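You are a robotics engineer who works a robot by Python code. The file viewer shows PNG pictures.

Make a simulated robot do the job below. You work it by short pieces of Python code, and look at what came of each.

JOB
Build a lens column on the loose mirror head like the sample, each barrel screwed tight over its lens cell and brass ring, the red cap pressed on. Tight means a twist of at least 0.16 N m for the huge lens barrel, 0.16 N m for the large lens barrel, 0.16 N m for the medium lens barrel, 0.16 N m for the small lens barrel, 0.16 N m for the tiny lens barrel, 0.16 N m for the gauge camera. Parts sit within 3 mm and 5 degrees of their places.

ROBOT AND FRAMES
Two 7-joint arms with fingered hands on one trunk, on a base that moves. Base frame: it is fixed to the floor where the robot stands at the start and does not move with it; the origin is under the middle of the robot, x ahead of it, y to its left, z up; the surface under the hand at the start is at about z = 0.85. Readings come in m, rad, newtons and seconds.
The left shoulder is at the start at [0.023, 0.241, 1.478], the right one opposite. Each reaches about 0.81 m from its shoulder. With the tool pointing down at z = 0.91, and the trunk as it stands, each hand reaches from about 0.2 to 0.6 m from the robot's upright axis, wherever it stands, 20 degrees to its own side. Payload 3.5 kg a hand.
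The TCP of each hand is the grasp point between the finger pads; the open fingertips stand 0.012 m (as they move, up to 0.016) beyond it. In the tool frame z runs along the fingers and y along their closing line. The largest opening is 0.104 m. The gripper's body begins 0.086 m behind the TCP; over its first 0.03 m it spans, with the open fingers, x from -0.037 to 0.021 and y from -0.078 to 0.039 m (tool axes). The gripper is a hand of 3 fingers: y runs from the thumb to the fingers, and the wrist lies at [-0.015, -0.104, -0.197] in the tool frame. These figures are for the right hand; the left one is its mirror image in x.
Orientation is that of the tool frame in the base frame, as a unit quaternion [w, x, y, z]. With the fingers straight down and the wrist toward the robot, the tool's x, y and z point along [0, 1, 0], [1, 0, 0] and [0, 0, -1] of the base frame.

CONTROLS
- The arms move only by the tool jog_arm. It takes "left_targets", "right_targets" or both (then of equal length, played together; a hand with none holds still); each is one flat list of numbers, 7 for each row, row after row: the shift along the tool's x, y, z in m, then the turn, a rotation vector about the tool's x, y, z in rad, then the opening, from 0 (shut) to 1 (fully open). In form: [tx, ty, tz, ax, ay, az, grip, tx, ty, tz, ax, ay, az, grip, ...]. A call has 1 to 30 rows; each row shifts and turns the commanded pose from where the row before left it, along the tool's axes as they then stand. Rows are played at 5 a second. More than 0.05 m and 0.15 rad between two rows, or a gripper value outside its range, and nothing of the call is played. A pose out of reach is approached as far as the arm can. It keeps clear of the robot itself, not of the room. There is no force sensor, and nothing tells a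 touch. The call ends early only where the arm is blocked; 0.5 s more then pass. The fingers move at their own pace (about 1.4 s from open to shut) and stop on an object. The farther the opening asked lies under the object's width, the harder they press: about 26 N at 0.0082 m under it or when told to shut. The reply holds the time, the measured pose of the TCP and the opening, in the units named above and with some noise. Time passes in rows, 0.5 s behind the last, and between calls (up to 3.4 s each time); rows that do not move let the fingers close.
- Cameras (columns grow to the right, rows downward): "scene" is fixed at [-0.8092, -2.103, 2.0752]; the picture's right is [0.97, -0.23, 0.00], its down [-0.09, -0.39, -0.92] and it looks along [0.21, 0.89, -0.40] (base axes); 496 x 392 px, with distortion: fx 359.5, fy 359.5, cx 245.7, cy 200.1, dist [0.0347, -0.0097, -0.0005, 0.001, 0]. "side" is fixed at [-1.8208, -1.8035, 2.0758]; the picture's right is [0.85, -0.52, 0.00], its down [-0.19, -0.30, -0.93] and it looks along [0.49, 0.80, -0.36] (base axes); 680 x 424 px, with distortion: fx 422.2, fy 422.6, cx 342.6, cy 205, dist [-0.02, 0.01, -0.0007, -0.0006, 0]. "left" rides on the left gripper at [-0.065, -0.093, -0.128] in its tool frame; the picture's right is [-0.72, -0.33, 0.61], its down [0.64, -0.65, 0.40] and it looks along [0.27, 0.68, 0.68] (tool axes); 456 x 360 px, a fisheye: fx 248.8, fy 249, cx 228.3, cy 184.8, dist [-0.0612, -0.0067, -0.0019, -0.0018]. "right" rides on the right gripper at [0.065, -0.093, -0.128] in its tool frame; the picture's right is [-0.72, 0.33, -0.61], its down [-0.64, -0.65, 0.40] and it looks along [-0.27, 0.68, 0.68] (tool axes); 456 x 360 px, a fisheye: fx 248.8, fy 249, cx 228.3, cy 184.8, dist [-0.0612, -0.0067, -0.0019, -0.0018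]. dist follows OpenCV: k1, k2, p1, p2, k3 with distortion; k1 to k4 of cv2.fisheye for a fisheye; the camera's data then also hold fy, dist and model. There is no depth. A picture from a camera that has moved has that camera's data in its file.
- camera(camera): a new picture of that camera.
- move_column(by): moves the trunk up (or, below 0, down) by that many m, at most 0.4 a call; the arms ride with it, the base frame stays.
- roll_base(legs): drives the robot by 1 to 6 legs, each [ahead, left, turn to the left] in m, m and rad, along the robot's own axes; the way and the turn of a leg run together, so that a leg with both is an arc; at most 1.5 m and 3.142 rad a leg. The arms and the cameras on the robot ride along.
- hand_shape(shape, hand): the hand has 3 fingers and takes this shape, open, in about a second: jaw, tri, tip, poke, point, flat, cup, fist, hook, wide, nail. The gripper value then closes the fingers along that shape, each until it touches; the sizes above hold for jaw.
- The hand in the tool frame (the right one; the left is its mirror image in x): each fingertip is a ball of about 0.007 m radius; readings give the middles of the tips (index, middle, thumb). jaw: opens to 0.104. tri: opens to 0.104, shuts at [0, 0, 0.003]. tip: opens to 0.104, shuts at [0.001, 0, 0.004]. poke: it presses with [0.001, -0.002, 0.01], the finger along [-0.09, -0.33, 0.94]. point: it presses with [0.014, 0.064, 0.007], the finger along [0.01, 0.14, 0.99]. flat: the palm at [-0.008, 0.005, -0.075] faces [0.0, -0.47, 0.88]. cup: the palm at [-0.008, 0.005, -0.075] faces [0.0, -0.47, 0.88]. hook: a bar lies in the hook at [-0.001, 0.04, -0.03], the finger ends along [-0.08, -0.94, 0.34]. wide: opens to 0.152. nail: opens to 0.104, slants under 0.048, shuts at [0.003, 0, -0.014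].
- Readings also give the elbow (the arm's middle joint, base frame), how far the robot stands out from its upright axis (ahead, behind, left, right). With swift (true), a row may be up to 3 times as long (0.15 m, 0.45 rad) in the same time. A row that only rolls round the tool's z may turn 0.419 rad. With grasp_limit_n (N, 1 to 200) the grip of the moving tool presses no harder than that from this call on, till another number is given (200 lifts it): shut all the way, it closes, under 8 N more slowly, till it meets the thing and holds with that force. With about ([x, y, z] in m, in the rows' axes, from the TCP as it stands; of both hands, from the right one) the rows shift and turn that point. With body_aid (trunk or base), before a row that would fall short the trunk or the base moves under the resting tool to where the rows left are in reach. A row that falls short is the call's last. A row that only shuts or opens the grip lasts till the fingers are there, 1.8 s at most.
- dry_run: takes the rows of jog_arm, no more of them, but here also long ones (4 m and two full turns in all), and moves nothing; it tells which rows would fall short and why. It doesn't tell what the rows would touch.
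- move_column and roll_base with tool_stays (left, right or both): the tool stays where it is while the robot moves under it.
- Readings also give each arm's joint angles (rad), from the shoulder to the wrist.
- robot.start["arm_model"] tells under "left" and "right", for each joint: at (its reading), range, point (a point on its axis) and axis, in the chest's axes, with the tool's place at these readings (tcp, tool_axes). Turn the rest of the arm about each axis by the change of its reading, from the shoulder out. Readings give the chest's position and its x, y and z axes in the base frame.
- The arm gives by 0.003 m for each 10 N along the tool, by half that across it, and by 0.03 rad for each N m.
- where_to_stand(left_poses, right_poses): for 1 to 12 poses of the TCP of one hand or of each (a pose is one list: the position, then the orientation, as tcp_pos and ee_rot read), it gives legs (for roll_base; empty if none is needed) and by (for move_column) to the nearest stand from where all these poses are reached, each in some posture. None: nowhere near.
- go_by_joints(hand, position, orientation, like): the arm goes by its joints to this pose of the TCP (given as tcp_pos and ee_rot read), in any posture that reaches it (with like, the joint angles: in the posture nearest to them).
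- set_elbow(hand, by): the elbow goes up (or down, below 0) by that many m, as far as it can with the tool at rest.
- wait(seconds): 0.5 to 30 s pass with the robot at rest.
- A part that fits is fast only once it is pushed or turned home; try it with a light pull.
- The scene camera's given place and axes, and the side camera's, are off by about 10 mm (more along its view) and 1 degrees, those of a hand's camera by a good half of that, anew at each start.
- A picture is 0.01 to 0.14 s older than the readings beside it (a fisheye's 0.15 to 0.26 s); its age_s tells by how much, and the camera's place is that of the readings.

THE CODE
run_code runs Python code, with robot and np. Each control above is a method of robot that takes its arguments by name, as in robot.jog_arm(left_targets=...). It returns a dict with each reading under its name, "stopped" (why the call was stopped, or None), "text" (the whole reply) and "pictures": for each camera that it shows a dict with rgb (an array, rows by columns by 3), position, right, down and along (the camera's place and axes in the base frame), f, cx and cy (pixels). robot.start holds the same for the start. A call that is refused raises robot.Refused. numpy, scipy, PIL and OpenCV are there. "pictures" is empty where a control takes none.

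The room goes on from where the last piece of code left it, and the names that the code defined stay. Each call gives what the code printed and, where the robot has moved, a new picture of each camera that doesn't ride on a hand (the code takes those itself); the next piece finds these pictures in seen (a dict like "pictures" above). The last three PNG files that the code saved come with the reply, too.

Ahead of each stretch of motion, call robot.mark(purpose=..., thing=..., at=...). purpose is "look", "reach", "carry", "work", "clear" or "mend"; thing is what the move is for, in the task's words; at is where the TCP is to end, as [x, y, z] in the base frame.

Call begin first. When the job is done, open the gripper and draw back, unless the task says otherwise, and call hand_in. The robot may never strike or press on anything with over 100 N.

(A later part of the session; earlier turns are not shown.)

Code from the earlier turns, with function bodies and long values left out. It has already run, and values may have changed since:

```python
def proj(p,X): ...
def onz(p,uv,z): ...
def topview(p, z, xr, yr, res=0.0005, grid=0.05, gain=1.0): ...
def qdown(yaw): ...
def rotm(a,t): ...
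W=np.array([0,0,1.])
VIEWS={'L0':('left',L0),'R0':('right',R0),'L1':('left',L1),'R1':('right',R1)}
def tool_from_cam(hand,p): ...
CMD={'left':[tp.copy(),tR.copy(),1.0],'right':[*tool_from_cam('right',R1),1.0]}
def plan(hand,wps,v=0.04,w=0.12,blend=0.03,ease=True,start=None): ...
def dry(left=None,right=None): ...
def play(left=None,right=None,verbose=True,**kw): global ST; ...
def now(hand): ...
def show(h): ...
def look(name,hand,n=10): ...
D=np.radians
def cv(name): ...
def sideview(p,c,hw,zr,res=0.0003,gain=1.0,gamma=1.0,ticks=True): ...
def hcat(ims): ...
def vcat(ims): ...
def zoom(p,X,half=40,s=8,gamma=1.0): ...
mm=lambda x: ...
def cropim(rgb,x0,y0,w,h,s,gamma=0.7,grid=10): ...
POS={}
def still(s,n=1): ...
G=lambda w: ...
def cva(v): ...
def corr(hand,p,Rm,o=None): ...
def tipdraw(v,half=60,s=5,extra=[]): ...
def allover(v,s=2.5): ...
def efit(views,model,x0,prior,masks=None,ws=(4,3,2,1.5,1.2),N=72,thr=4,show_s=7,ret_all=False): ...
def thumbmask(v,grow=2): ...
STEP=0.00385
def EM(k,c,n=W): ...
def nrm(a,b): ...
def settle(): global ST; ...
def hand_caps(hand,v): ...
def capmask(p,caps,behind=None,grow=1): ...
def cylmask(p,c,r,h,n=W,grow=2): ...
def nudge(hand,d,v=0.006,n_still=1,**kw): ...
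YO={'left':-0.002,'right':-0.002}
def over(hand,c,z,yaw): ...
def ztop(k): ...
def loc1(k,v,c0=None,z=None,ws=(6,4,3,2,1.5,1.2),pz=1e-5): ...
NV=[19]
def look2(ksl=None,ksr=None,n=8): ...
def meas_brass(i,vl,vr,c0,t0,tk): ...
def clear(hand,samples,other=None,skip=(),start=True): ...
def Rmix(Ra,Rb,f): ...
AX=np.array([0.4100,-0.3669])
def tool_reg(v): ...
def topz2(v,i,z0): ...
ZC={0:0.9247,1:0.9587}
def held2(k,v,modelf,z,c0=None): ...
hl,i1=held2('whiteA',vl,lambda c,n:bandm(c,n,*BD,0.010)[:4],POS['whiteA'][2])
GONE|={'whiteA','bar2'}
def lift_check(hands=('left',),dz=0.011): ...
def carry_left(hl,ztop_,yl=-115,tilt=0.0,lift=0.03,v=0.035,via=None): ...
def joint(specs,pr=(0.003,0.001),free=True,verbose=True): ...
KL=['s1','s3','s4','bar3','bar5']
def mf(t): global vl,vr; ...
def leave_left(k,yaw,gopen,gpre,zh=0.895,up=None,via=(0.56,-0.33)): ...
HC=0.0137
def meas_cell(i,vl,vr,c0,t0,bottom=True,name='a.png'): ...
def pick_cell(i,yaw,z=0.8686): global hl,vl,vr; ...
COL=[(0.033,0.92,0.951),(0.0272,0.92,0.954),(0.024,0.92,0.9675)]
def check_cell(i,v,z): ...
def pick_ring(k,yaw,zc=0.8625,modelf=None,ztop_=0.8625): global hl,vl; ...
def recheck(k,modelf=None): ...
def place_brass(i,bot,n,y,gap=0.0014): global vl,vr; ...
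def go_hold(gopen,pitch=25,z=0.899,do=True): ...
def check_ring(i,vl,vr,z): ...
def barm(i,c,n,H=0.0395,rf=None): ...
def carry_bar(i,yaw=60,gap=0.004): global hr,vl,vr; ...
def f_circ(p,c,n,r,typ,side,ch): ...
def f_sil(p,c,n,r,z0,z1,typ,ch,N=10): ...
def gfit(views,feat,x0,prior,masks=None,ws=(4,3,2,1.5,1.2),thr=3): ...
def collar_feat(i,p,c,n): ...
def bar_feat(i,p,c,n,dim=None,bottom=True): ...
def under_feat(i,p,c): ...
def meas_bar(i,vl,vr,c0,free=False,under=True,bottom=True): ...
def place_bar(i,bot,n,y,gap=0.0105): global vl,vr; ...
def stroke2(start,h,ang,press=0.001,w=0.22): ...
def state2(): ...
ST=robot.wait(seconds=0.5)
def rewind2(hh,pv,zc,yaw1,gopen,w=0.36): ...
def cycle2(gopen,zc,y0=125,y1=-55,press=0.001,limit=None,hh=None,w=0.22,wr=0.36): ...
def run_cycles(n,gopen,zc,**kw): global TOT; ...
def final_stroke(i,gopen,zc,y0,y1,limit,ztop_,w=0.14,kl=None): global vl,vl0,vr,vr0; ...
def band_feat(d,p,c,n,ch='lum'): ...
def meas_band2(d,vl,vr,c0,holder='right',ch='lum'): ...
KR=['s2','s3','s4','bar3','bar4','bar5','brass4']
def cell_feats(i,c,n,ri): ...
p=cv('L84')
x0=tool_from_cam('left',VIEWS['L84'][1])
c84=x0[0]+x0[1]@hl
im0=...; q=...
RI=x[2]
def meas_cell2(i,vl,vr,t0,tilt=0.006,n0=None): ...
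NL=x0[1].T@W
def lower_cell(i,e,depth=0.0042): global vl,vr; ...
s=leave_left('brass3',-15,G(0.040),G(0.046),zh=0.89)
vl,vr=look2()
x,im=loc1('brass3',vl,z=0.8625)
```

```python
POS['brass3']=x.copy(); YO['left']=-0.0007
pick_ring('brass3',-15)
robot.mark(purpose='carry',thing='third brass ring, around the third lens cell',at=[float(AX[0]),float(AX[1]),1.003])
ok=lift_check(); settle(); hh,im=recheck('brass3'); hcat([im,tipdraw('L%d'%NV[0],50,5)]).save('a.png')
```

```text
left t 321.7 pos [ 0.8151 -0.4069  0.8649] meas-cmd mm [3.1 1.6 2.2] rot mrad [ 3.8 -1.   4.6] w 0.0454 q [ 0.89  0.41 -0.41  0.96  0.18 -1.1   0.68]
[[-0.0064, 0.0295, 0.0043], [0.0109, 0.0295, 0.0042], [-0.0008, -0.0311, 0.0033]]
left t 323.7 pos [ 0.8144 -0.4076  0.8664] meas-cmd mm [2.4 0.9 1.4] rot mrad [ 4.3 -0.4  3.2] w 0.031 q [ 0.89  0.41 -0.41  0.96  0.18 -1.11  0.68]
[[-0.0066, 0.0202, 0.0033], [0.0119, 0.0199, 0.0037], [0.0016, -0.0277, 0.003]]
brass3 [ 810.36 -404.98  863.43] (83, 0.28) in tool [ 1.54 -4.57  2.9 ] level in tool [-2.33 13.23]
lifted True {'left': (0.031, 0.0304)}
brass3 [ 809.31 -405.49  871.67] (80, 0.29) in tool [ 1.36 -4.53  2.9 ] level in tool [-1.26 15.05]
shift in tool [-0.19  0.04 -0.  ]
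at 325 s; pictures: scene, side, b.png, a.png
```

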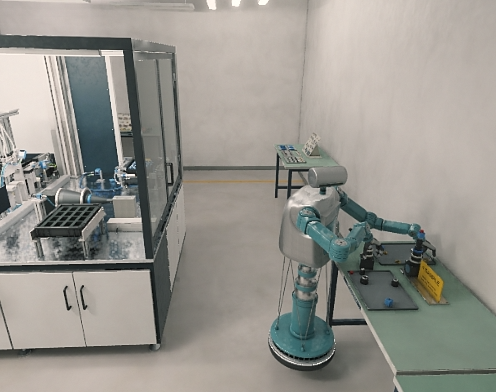

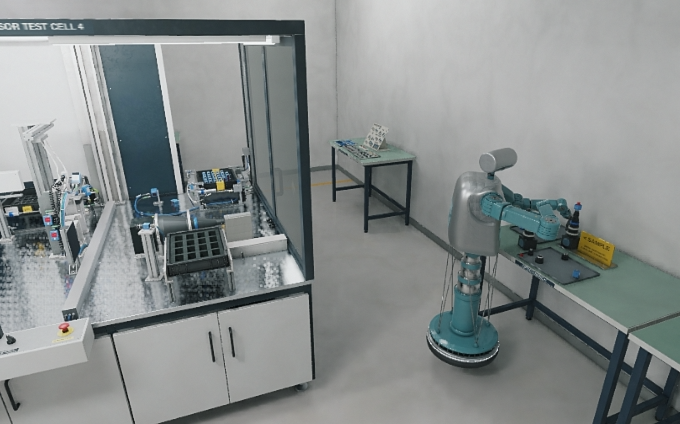

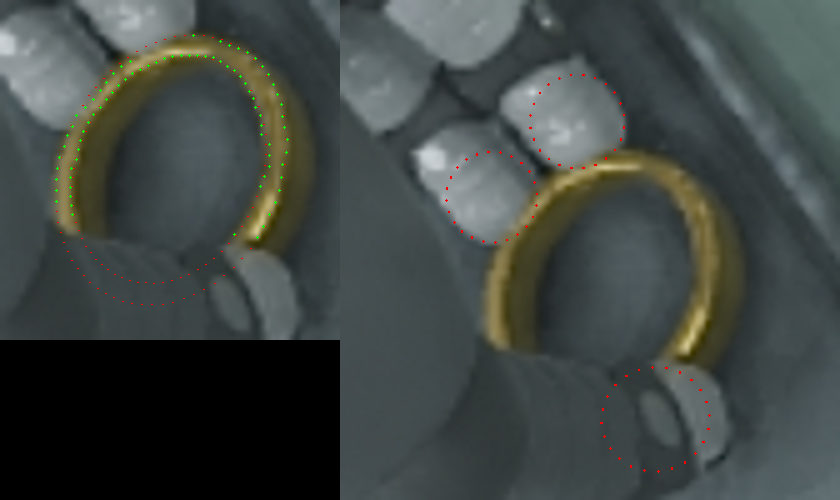

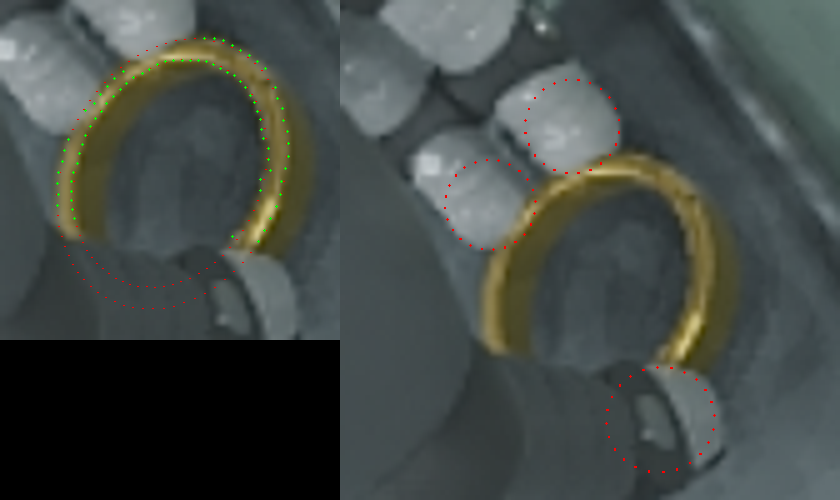

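```python
hl=hh
s=carry_left(hl,ZC[2]+0.0087+0.004+0.008,tilt=-0.015,lift=0.04); clear('left',s,[CMD['right']]); dry(s)
play(still(s,1),verbose=False); settle(); show('left')
vl,vr=look2(); joint([(vl,KL),(vr,KR)])
tp_,Rt=tool_reg(vl)
bot,n,y=meas_brass(3,vl,vr,tp_+Rt@hl,np.r_[AX,ZC[2]+0.0087],'bar2')
hcat([sideview(cva(v),AX,0.04,(0.97,1.04),0.00015,gamma=.6) for v in (vl,vr)]).save('b.png')
```

```text
left rows 19 wrist 0.262..0.538 column 4@19 tray 10@0 sample 34@2
dry every row is in reach
left t 330.4 pos [ 0.4039 -0.3708  1.0156] meas-cmd mm [ 1.   1.4 -1.4] rot mrad [ 8.  -2.9  2.1] w 0.0001 q [ 0.61  0.68 -0.48  2.4   1.21 -1.6  -0.07]
head [ 407.09 -367.93] -24.77 adj [[-1.1, -0.4, 1.3, 0.4, -1.0, -0.5], [2.2, 2.2, 2.6, 0.7, -0.6, -0.3]] outliers []
ring top [ 405.97 -361.75 1018.97] tilt [  4.4  302.46] (24, 0.28) cell [ 407.06 -367.71 1001.56] (107, 0.24) bottom-target [-1.12  3.64  9.75]
at 336 s; pictures: scene, side, a.png, b.png
```

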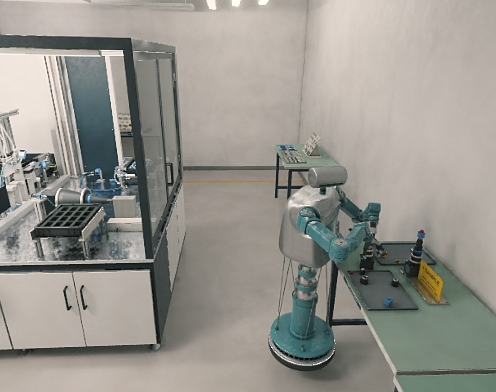

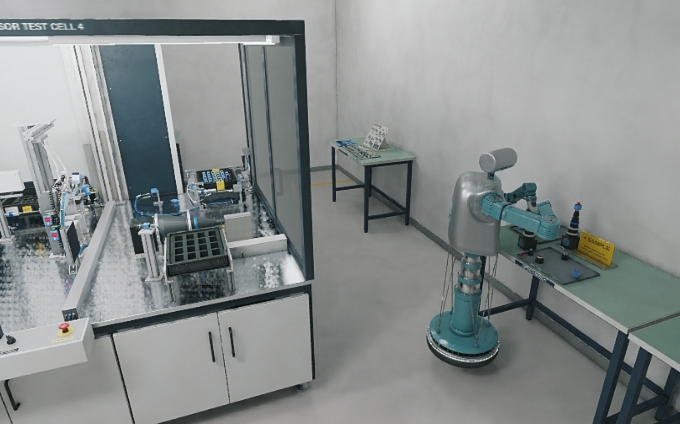

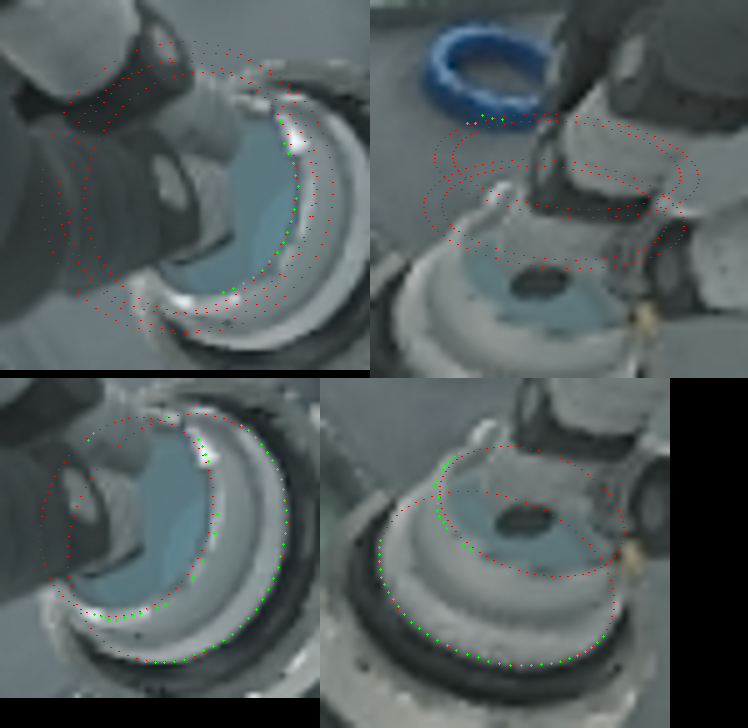

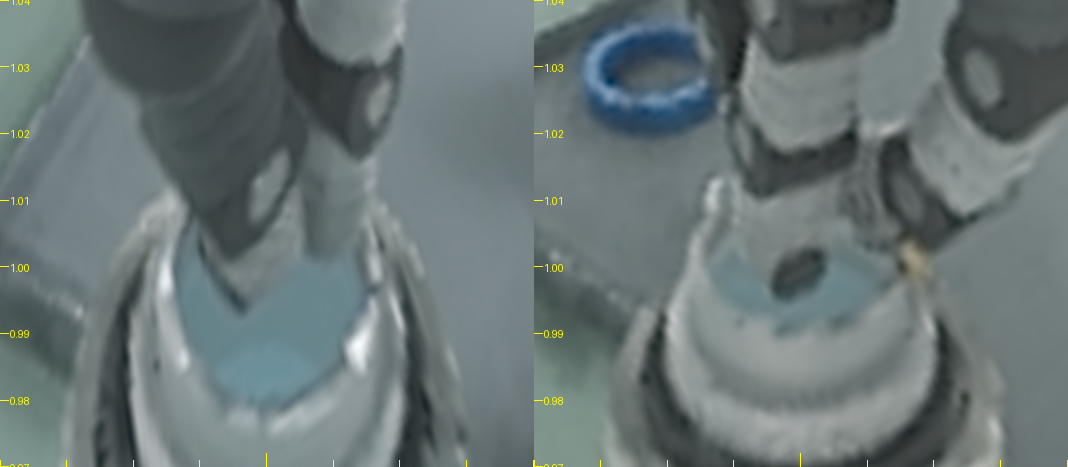

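```python
hcat([allover(vl,2),allover(vr,2)]).save('a.png')
hcat([cropim(seen['scene']['rgb'],340,220,110,100,8,0.8,0),cropim(seen['side']['rgb'],500,190,110,100,8,0.8,0)]).save('b.png')
cropim(VIEWS[vr][1]['rgb'],70,10,220,140,7,0.7,0).save('c.png')
```

```text
at 336 s; pictures: a.png, b.png, c.png
```

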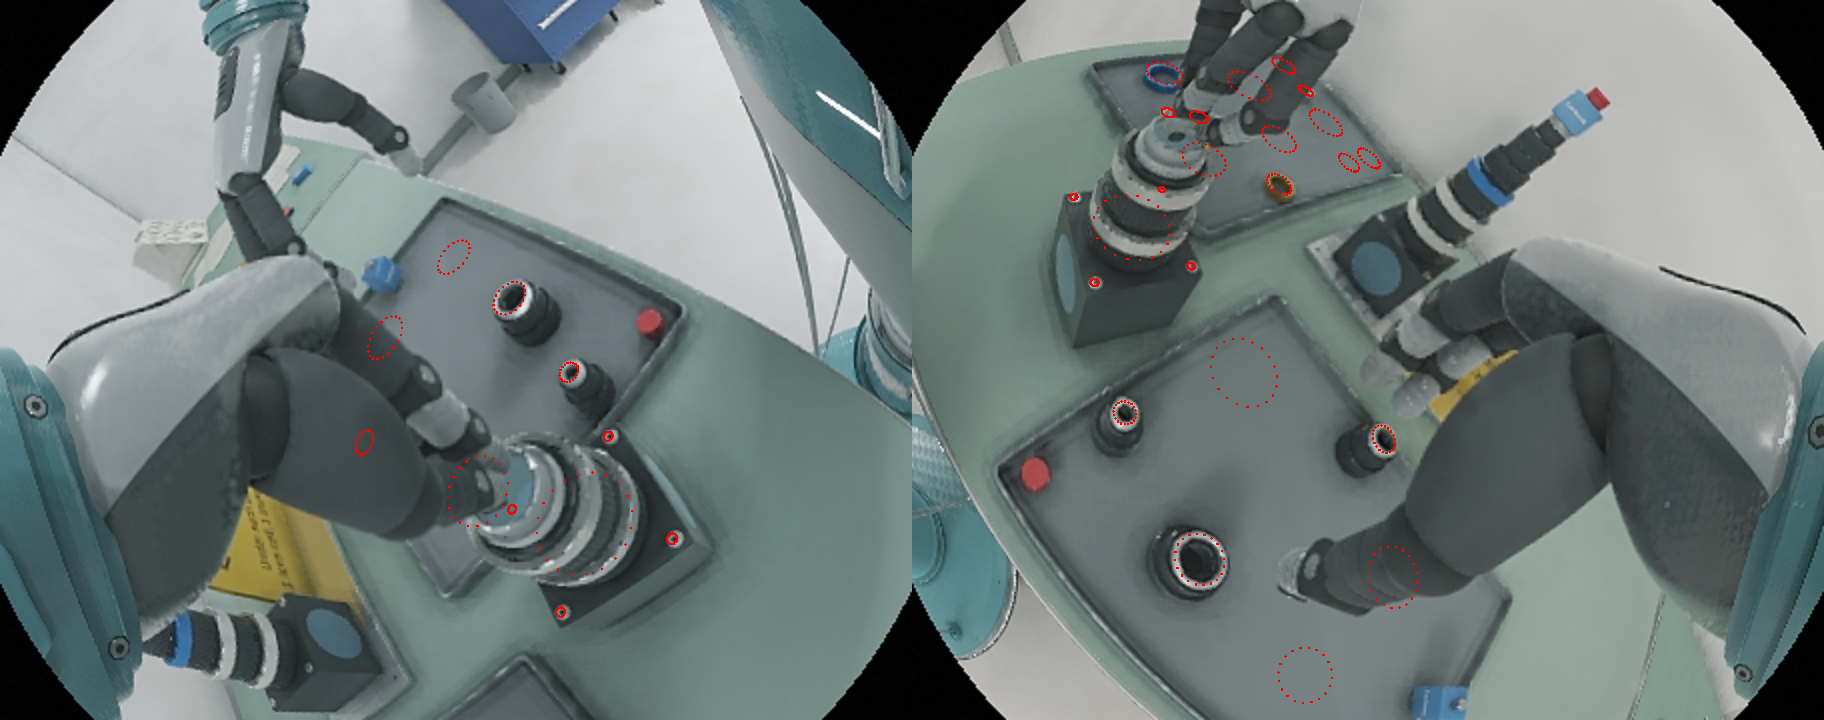

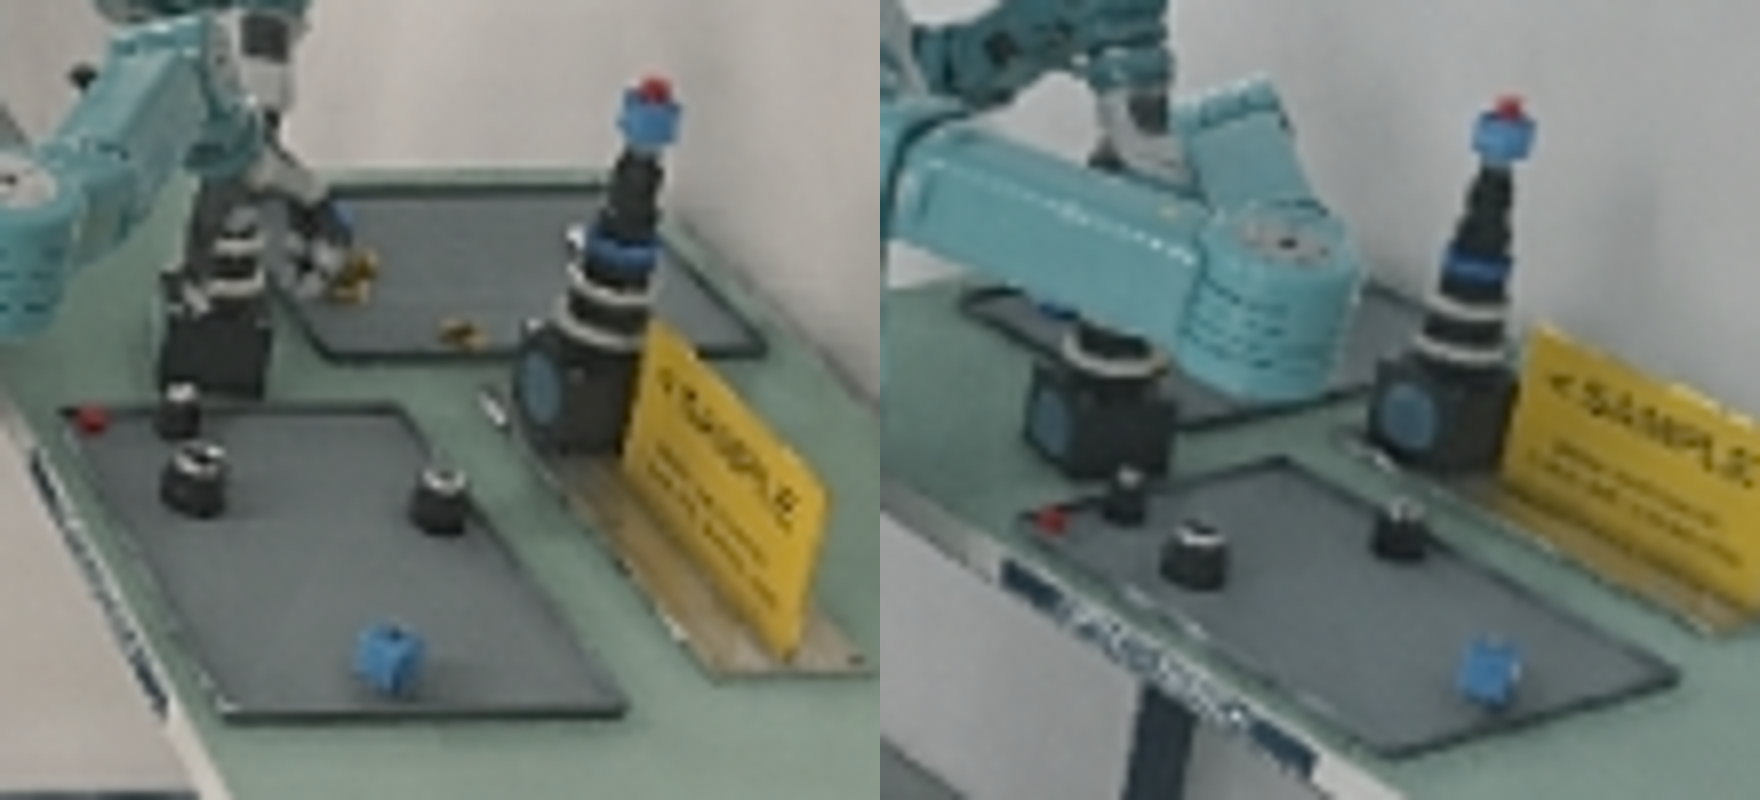

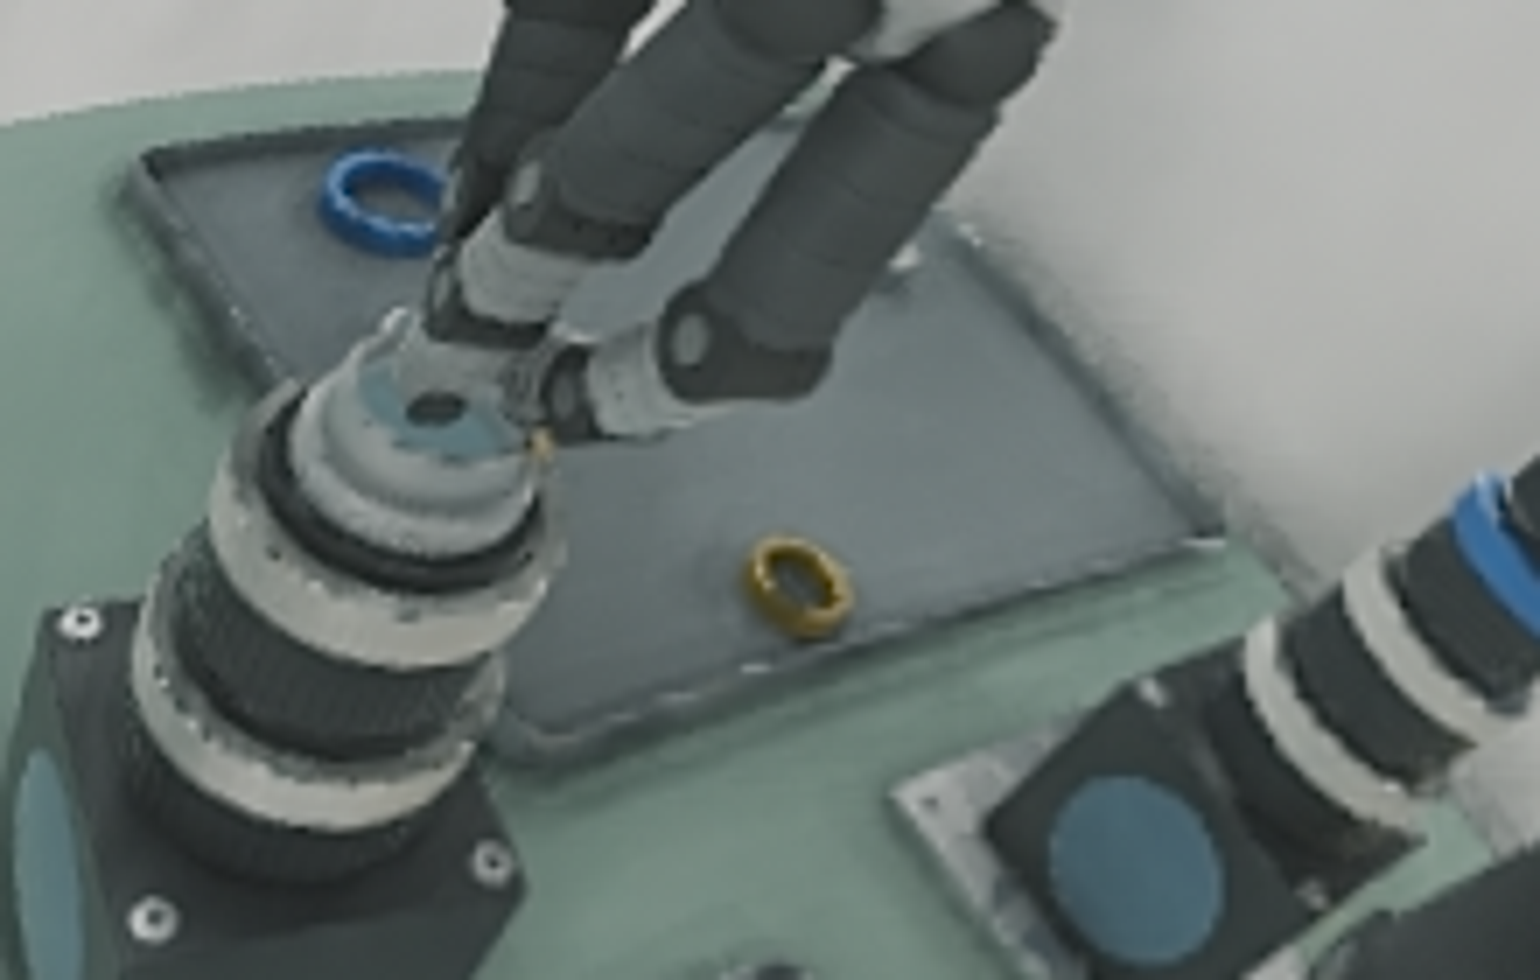

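```python
sc=robot.camera(camera='scene')['pictures']['scene']
acc=np.mean([np.asarray(robot.camera(camera='scene')['pictures']['scene']['rgb'],float) for _ in range(10)],0)
cropim(acc,370,240,45,30,24,0.8,5).save('a.png')
for k in ('brass4','brass5','cell5','blue'): print(k,proj(sc,POS[k]-[0,0,0.004]).round(1))
print(onz(cva(vr),np.array([[147.1,72.9]]),0.862))
```

```text
brass4 [402.3 250.1]
brass5 [389.8 241.5]
cell5 [383.6 240.2]
blue [384.5 235.1]
[[ 0.58959105 -0.29937078  0.862     ]]
at 341 s; pictures: a.png
```

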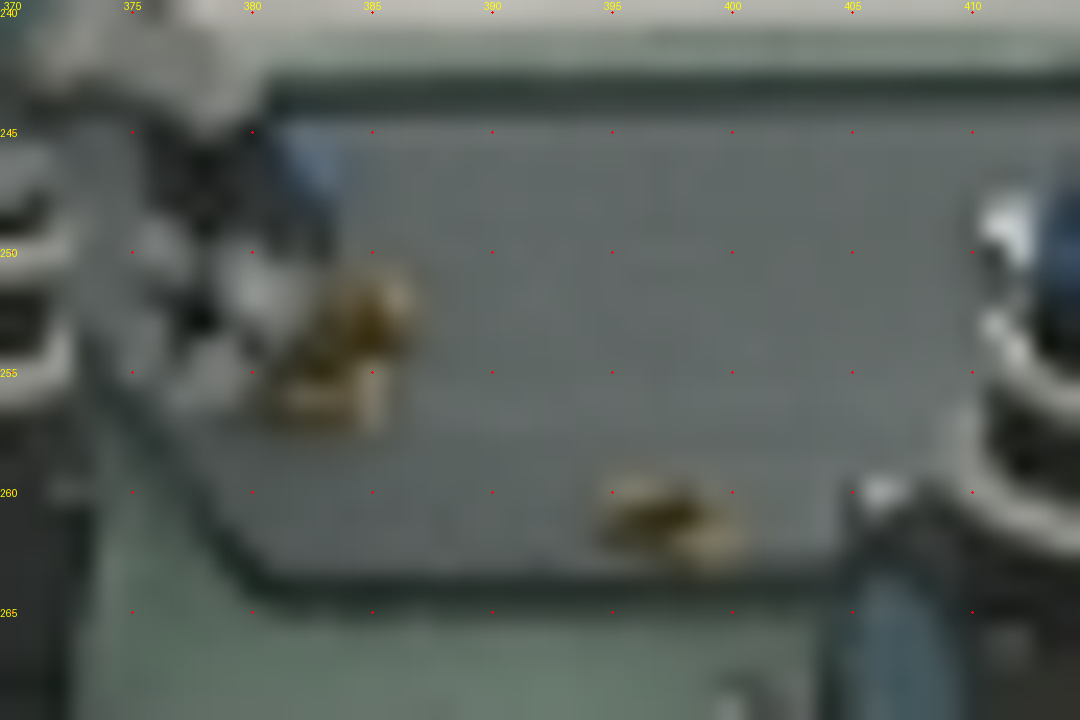

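```python
e3=onz(sc,np.array([[387.7,244.3]]),0.8585)[0]; print(e3)
POS['brass3']=np.r_[e3[:2],0.8625]; GONE.discard('brass3')
p,Rm,g=CMD['left']; tp_,tR=over('left',POS['brass3'],0.895,-20); tp_=tp_-[0.0008,0.002,0.001]; g1=G(0.049)
s=plan('left',[(p+[0.004,0,0.018],None,0.05),(np.array([0.50,-0.325,1.02]),qdown(D(-80)),g1),(tp_+[-0.008,-0.003,0.04],qdown(D(-26)),g1),(tp_,tR,g1)],blend=0.02)
clear('left',s,[CMD['right']]); dry(s)
robot.mark(purpose='mend',thing='third brass ring, fallen into the tray',at=[float(v) for v in tp_])
play(still(s,1),verbose=False); settle(); show('left')
vl,vr=look2(); hcat([allover(vl,2),allover(vr,2)]).save('a.png')
topview(cv(vl),0.8625,(0.52,0.68),(-0.36,-0.20),0.00025,grid=0.02,gain=1.5).save('b.png')
```

```text
[ 0.5808794  -0.29110111  0.8585    ]
left rows 16 wrist 0.247..0.299 column 4@0 brass3 21@16 brass5 28@16 tray 28@16 cell5 39@16 brass4 50@16
dry every row is in reach
left t 347.4 pos [ 0.5824 -0.2943  0.8923] meas-cmd mm [ 2.3  0.9 -1.7] rot mrad [ 3.2 -1.1 -0. ] w 0.0477 q [ 0.11  0.66 -0.28  2.26  0.13 -1.62  0.96]
at 347 s; pictures: scene, side, a.png, b.png
```

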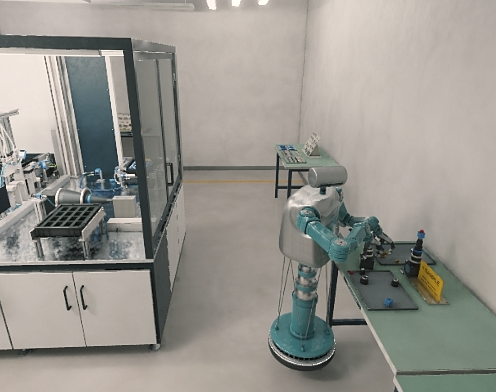

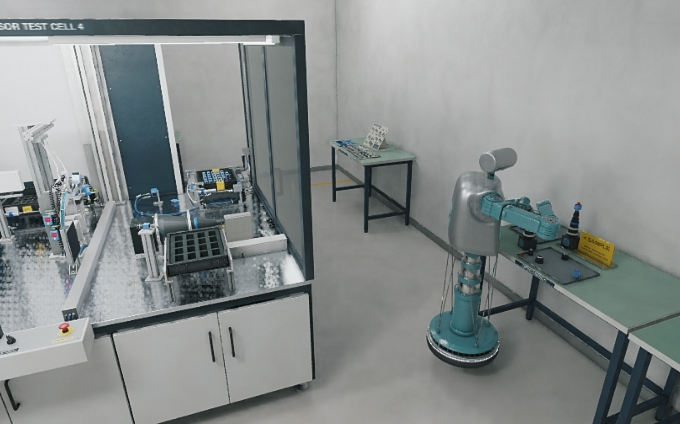

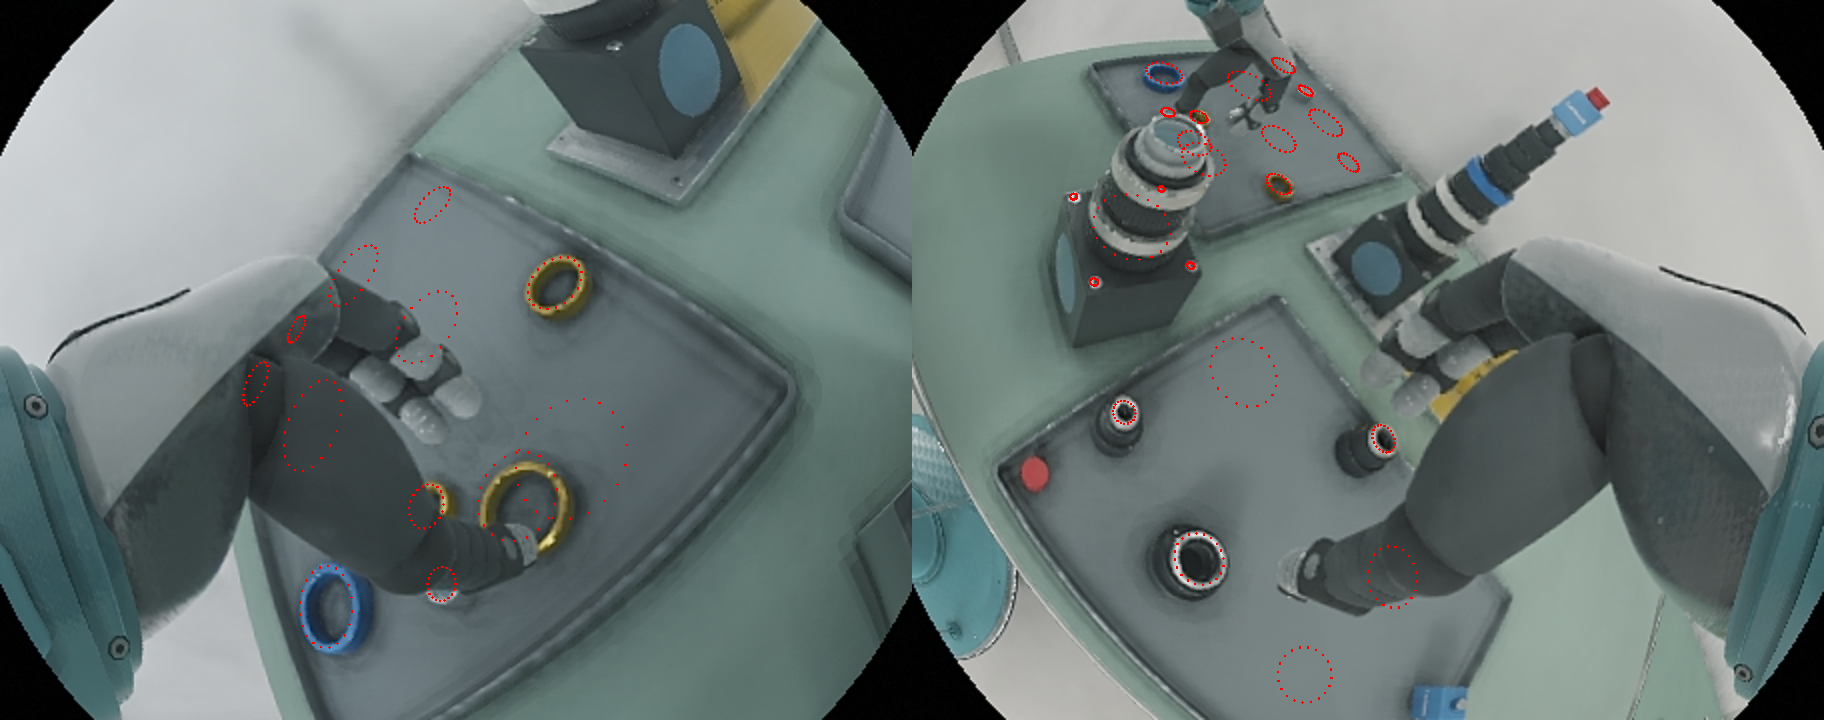

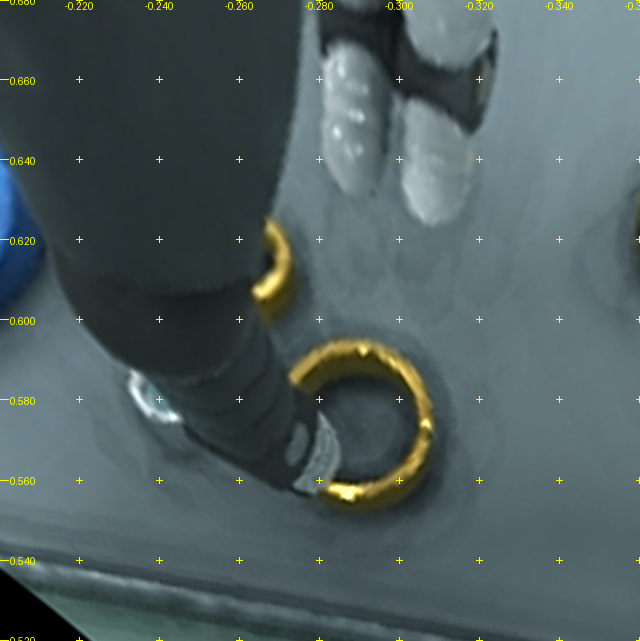

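```python
x,im=loc1('brass3',vl,c0=[0.575,-0.289,0.8625],z=0.8625); POS['brass3']=x.copy()
for k in ('brass4','brass5','blue'): loc1(k,vl,z=ztop(k))
def tipsz():
    p,Rm=now('left'); T=np.array(ST['left_fingertips']); print('TCP z %.1f'%(p[2]*1e3),'w',ST['left_width'],'tips',mm(T).tolist(),'tip z',mm((T@Rm.T+p)[:,2]).round(1))
def pick_ring2(k,yaw,gpre,tilt=-0.02,press=0.0045,f1=3,f2=4.5):
    global vl,hl
    p,Rm=over('left',POS[k],0.8664,yaw); Rm=Rm@rotm([1,0,0],tilt); pc,Rc=corr('left',p,Rm)
    s=plan('left',[(pc+[0,0,0.009],Rc,gpre)],v=0.009,ease=False)+[(pc+[0,0,0.004],Rc,gpre),(pc+[0,0,0.001],Rc,gpre),(pc,Rc,gpre)]
    clear('left',s); play(s); tipsz()
    play([(pc,Rc,0.0)],grasp_limit_n=f1,verbose=False); tipsz()
    pd=pc-[0,0,press]
    play([(pc+(pd-pc)*f,Rc,0.0) for f in (0.35,0.7,1,1)]); tipsz()
    play([(pd,Rc,0.0)],grasp_limit_n=f2,verbose=False); tipsz()
    NV[0]+=1; vl='L%d'%NV[0]; look(vl,'left'); hl,im=held2(k,vl,lambda c,n:EM(k,c,n),0.8625); hcat([im,tipdraw(vl,50,5)]).save('b.png'); GONE.add(k)
pick_ring2('brass3',-42,G(0.044))
```

```text
brass3 L91 [ 575.26 -288.19  862.5 ] (91, 0.34)
brass4 L91 [ 628.42 -376.28  863.  ] (144, 0.2)
brass5 L91 [ 615.53 -260.21  863.  ] (27, 0.14)
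blue L91 [ 627.27 -180.17  865.5 ] (71, 0.13)
left rows 7 wrist 0.297..0.307 brass3 1@7 tray 2@7 cell5 24@7 brass5 26@7 brass4 39@7 column 41@1
left t 349.2 pos [ 0.5737 -0.2897  0.8658] meas-cmd mm [ 1.6  1.3 -2.3] rot mrad [ 2.9 -4.2 -0.7] w 0.0445 q [-0.04  0.83 -0.24  2.23  0.33 -1.23  0.72]
TCP z 865.8 w 0.0445 tips [[-5.5, 29.1, 4.3], [11.5, 28.3, 4.4], [0.0, -29.4, 3.2]] tip z [862.2 862.1 862. ]
TCP z 865.9 w 0.0354 tips [[-6.0, 22.8, 3.3], [11.1, 23.6, 2.9], [-0.2, -26.5, 3.5]] tip z [863.1 863.6 861.8]
left t 351.4 pos [ 0.5747 -0.2903  0.8649] meas-cmd mm [2.6 0.7 1.3] rot mrad [ 1.  -4.6 -1.7] w 0.036 q [-0.04  0.82 -0.25  2.23  0.32 -1.22  0.72]
TCP z 864.9 w 0.036 tips [[-5.9, 22.4, 3.4], [12.1, 23.3, 3.5], [-0.2, -26.5, 3.5]] tip z [862.  862.  860.8]
TCP z 865.3 w 0.0329 tips [[-5.9, 22.4, 3.4], [12.1, 23.3, 3.5], [-0.2, -26.5, 3.5]] tip z [862.4 862.3 861.2]
brass3 [ 574.96 -286.39  862.24] (84, 0.31) in tool [ 3.22 -2.55  2.97] level in tool [ 0.33 22.69]
at 352 s; pictures: scene, side, b.png
```

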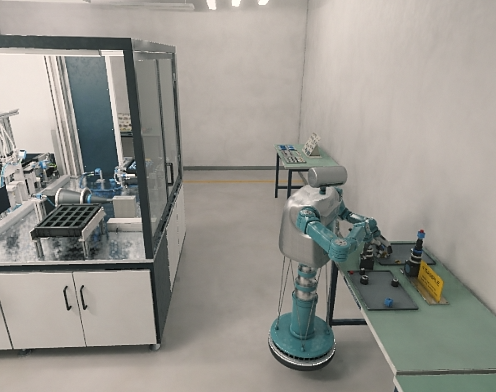

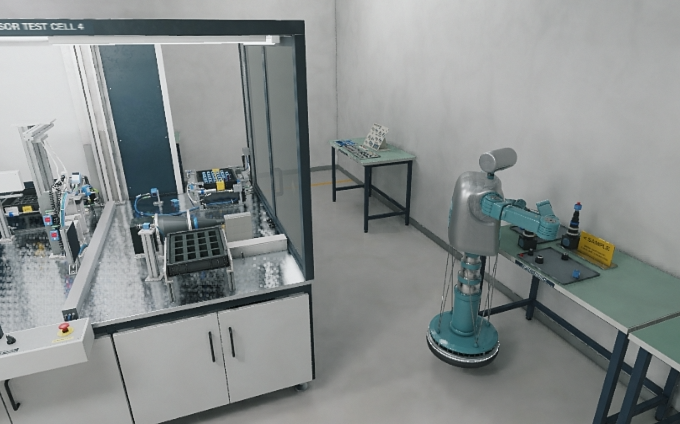

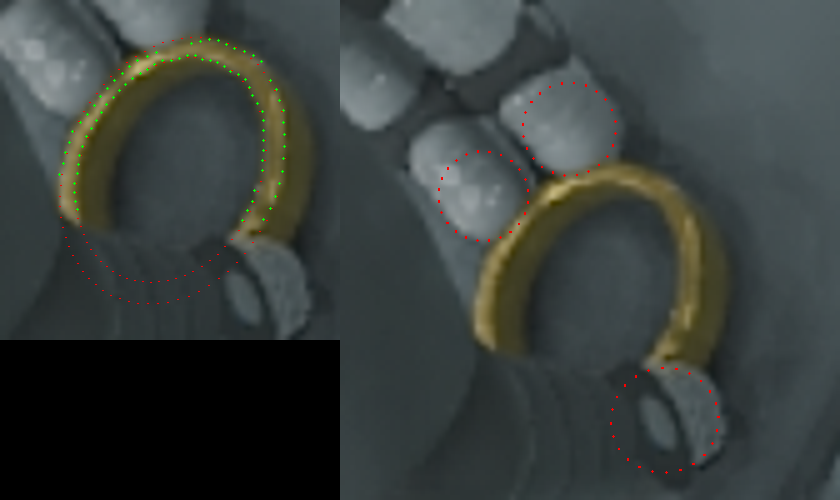

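```python
p,Rm,g=CMD['left']; pt=p+Rm@[0,-0.026,0.0035]; R2=Rm@rotm([1,0,0],0.026); p2=pt-R2@[0,-0.026,0.0035]-[0,0,0.001]
play([(0.5*(p+p2),Rmix(Rm,R2,0.5),0.0),(p2,R2,0.0),(p2,R2,0.0),(p2,R2,0.0)]); tipsz()
NV[0]+=1; vl='L%d'%NV[0]; look(vl,'left'); hl,im=held2('brass3',vl,lambda c,n:EM('brass3',c,n),0.8625); va=vl
robot.mark(purpose='carry',thing='third brass ring, around the third lens cell',at=[float(AX[0]),float(AX[1]),1.003])
ok=lift_check(dz=0.014); settle(); tipsz(); hh,im2=recheck('brass3'); vb='L%d'%NV[0]
hcat([cropim(VIEWS[v][1]['rgb'],200,195,85,85,8,0.7,10) for v in (va,vb)]).save('a.png')
```

```text
left t 353.0 pos [ 0.5749 -0.2896  0.8652] meas-cmd mm [2.7 1.5 3.3] rot mrad [-0.5 -3.8 -3.3] w 0.0335 q [-0.01  0.83 -0.25  2.22  0.36 -1.24  0.7 ]
TCP z 865.2 w 0.0335 tips [[-7.0, 22.8, 3.6], [12.1, 23.3, 3.5], [-0.2, -26.5, 3.5]] tip z [861.6 861.6 861.7]
brass3 [ 575.65 -285.65  862.41] (83, 0.27) in tool [ 3.38 -2.09  2.78] level in tool [-0.98 -1.56]
lifted False {'left': (0.0335, 0.0267)}
TCP z 875.0 w 0.0027 tips [[-6.1, 8.5, 5.3], [11.1, 9.9, 3.5], [0.2, -11.1, 2.3]] tip z [869.6 871.4 872.7]
brass3 [ 576.43 -284.15  872.18] (20, 0.3) in tool [ 5.65 -2.36  2.79] level in tool [ 0.73 -6.46]
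shift in tool [ 2.26 -0.28  0.01]
at 355 s; pictures: scene, side, a.png
```

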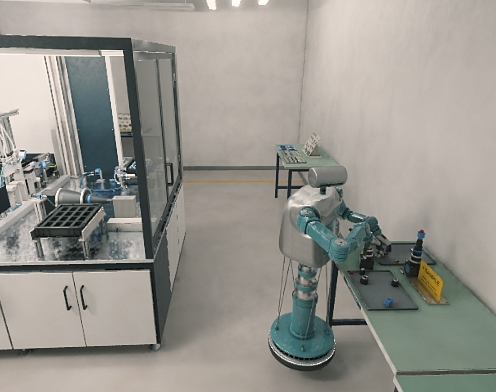

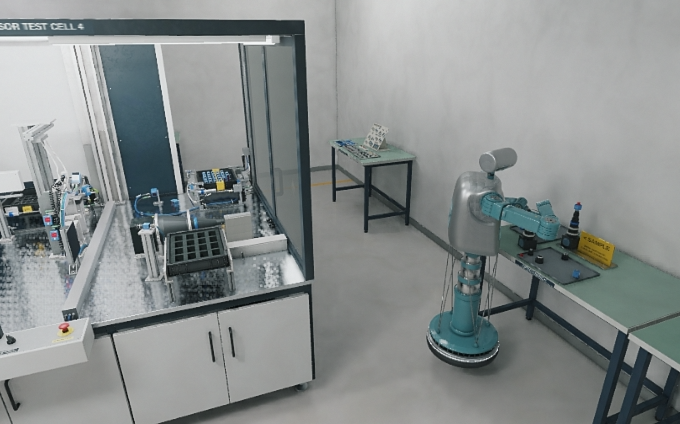

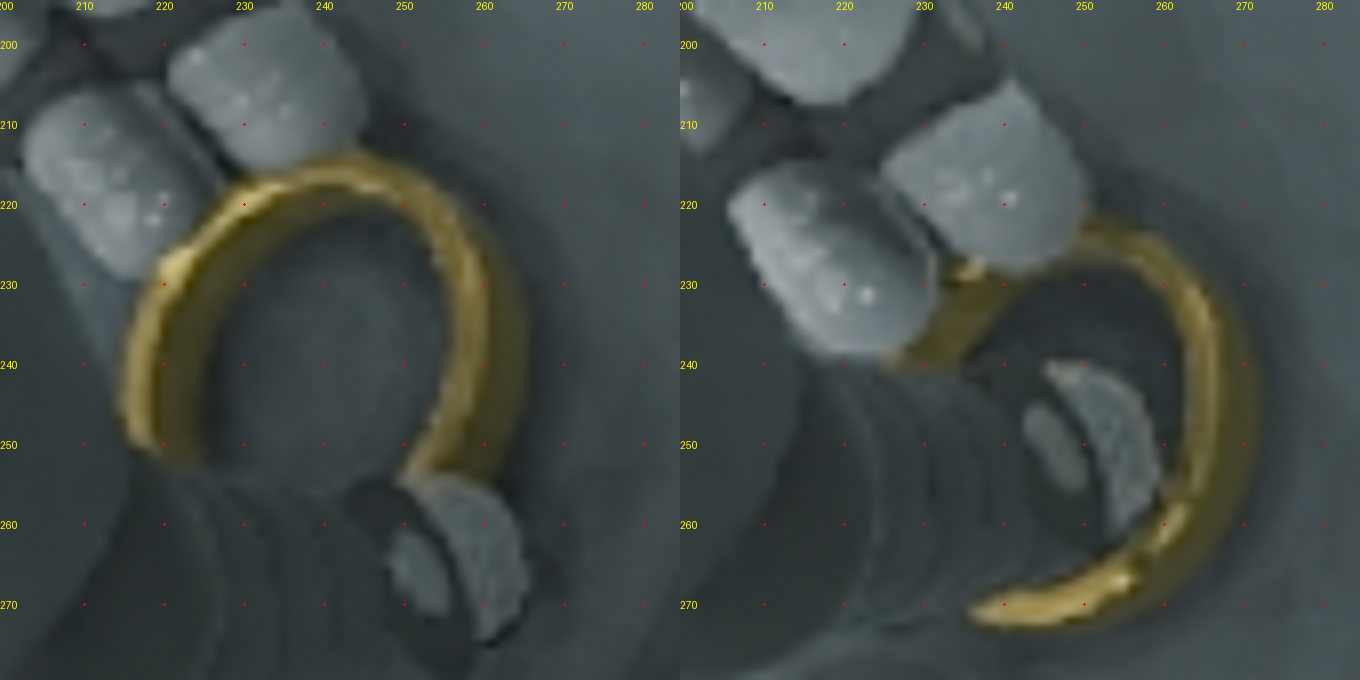

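```python
GONE.discard('brass3')
robot.mark(purpose='mend',thing='third brass ring, grip it anew with the nail pinch',at=[0.575,-0.288,0.872])
p,Rm,g=CMD['left']
play(plan('left',[(p+[0,0,0.019],qdown(D(-42)),G(0.02))],v=0.012,ease=False),verbose=False)
ST=robot.hand_shape(shape='nail',hand='left'); print(ST['text']); CMD['left'][2]=1.0
show('left'); tipsz()
play([(CMD['left'][0],CMD['left'][1],G(0.046))]); settle(); tipsz(); print(ST['text'])
vl,vr=look2(); hcat([tipdraw(vl,70,5),zoom(cv(vr),now('left')[0],40,8,.7)]).save('a.png')
```

```text
t: 356.9
left_tcp_pos: [0.5743, -0.2895, 0.8944]
left_ee_rot: [-0.002, 0.914, 0.405, 0.002]
left_width: 0.0937
left_shape: nail
left_fingertips: [[-0.0008, 0.0542, 0.0045], [0.0091, -0.0026, -0.045], [0.0006, -0.0579, 0.002]]
left_joint angles: [0.023, 0.85, -0.225, 2.283, 0.407, -1.332, 0.714]
left_elbow: [0.4551, 0.0587, 1.0403]
right_tcp_pos: [0.3234, -0.527, 1.0299]
right_ee_rot: [-0.001, 0.673, 0.739, 0.003]
right_width: 0.0714
right_shape: jaw
right_fingertips: [[0.006, 0.0419, 0.0033], [-0.0108, 0.0424, 0.0045], [0.0001, -0.042, 0.0039]]
right_joint angles: [1.545, 0.703, -1.518, 2.267, 1.045, -1.114, 0.775]
right_elbow: [-0.0001, -0.7264, 1.2179]
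trunk travel left (down, up): [-0.342, 0.412]
robot x, y, heading: [0.0788, -0.2207, -0.785]
stands out: [0.464, 0.24, 0.54, 0.475]
chest position: [0.1045, -0.2448, 1.249]
chest axes: [[0.705, -0.7026, -0.096], [0.7059, 0.7083, 0.0], [0.068, -0.0678, 0.9954]]
left t 356.9 pos [ 0.5755 -0.2903  0.8949] meas-cmd mm [3.3 0.8 0. ] rot mrad [ 4.8 -3.5 -0.9] w 0.0937 q [ 0.02  0.85 -0.22  2.28  0.41 -1.33  0.71]
TCP z 894.9 w 0.0937 tips [[-0.8, 54.2, 4.5], [9.1, -2.6, -45.0], [0.6, -57.9, 2.0]] tip z [890.4 940.  893. ]
left t 359.4 pos [ 0.5756 -0.2903  0.8949] meas-cmd mm [3.4 0.8 0. ] rot mrad [ 4.9 -3.5 -1. ] w 0.0451 q [ 0.02  0.85 -0.22  2.28  0.41 -1.33  0.71]
TCP z 894.9 w 0.0452 tips [[-0.9, 31.0, -14.4], [9.3, -3.9, -48.3], [-0.9, -29.3, -15.1]] tip z [909.3 943.3 910. ]
t: 360.0
left_tcp_pos: [0.5743, -0.2895, 0.8943]
left_ee_rot: [-0.002, 0.914, 0.405, 0.002]
left_width: 0.0452
left_shape: nail
left_fingertips: [[-0.0009, 0.031, -0.0144], [0.0093, -0.0039, -0.0483], [-0.0009, -0.0293, -0.0151]]
left_joint angles: [0.023, 0.85, -0.225, 2.283, 0.407, -1.332, 0.714]
left_elbow: [0.4551, 0.0587, 1.0403]
right_tcp_pos: [0.3234, -0.527, 1.0299]
right_ee_rot: [-0.001, 0.673, 0.739, 0.003]
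right_width: 0.0714
right_shape: jaw
right_fingertips: [[0.006, 0.0419, 0.0033], [-0.0108, 0.0424, 0.0045], [0.0001, -0.042, 0.0039]]
right_joint angles: [1.545, 0.703, -1.518, 2.267, 1.045, -1.114, 0.775]
right_elbow: [-0.0001, -0.7264, 1.2179]
trunk travel left (down, up): [-0.342, 0.412]
robot x, y, heading: [0.0788, -0.2207, -0.785]
stands out: [0.469, 0.24, 0.54, 0.475]
chest position: [0.1045, -0.2448, 1.249]
chest axes: [[0.705, -0.7026, -0.096], [0.7059, 0.7083, 0.0], [0.068, -0.0678, 0.9954]]
at 360 s; pictures: scene, side, a.png
```

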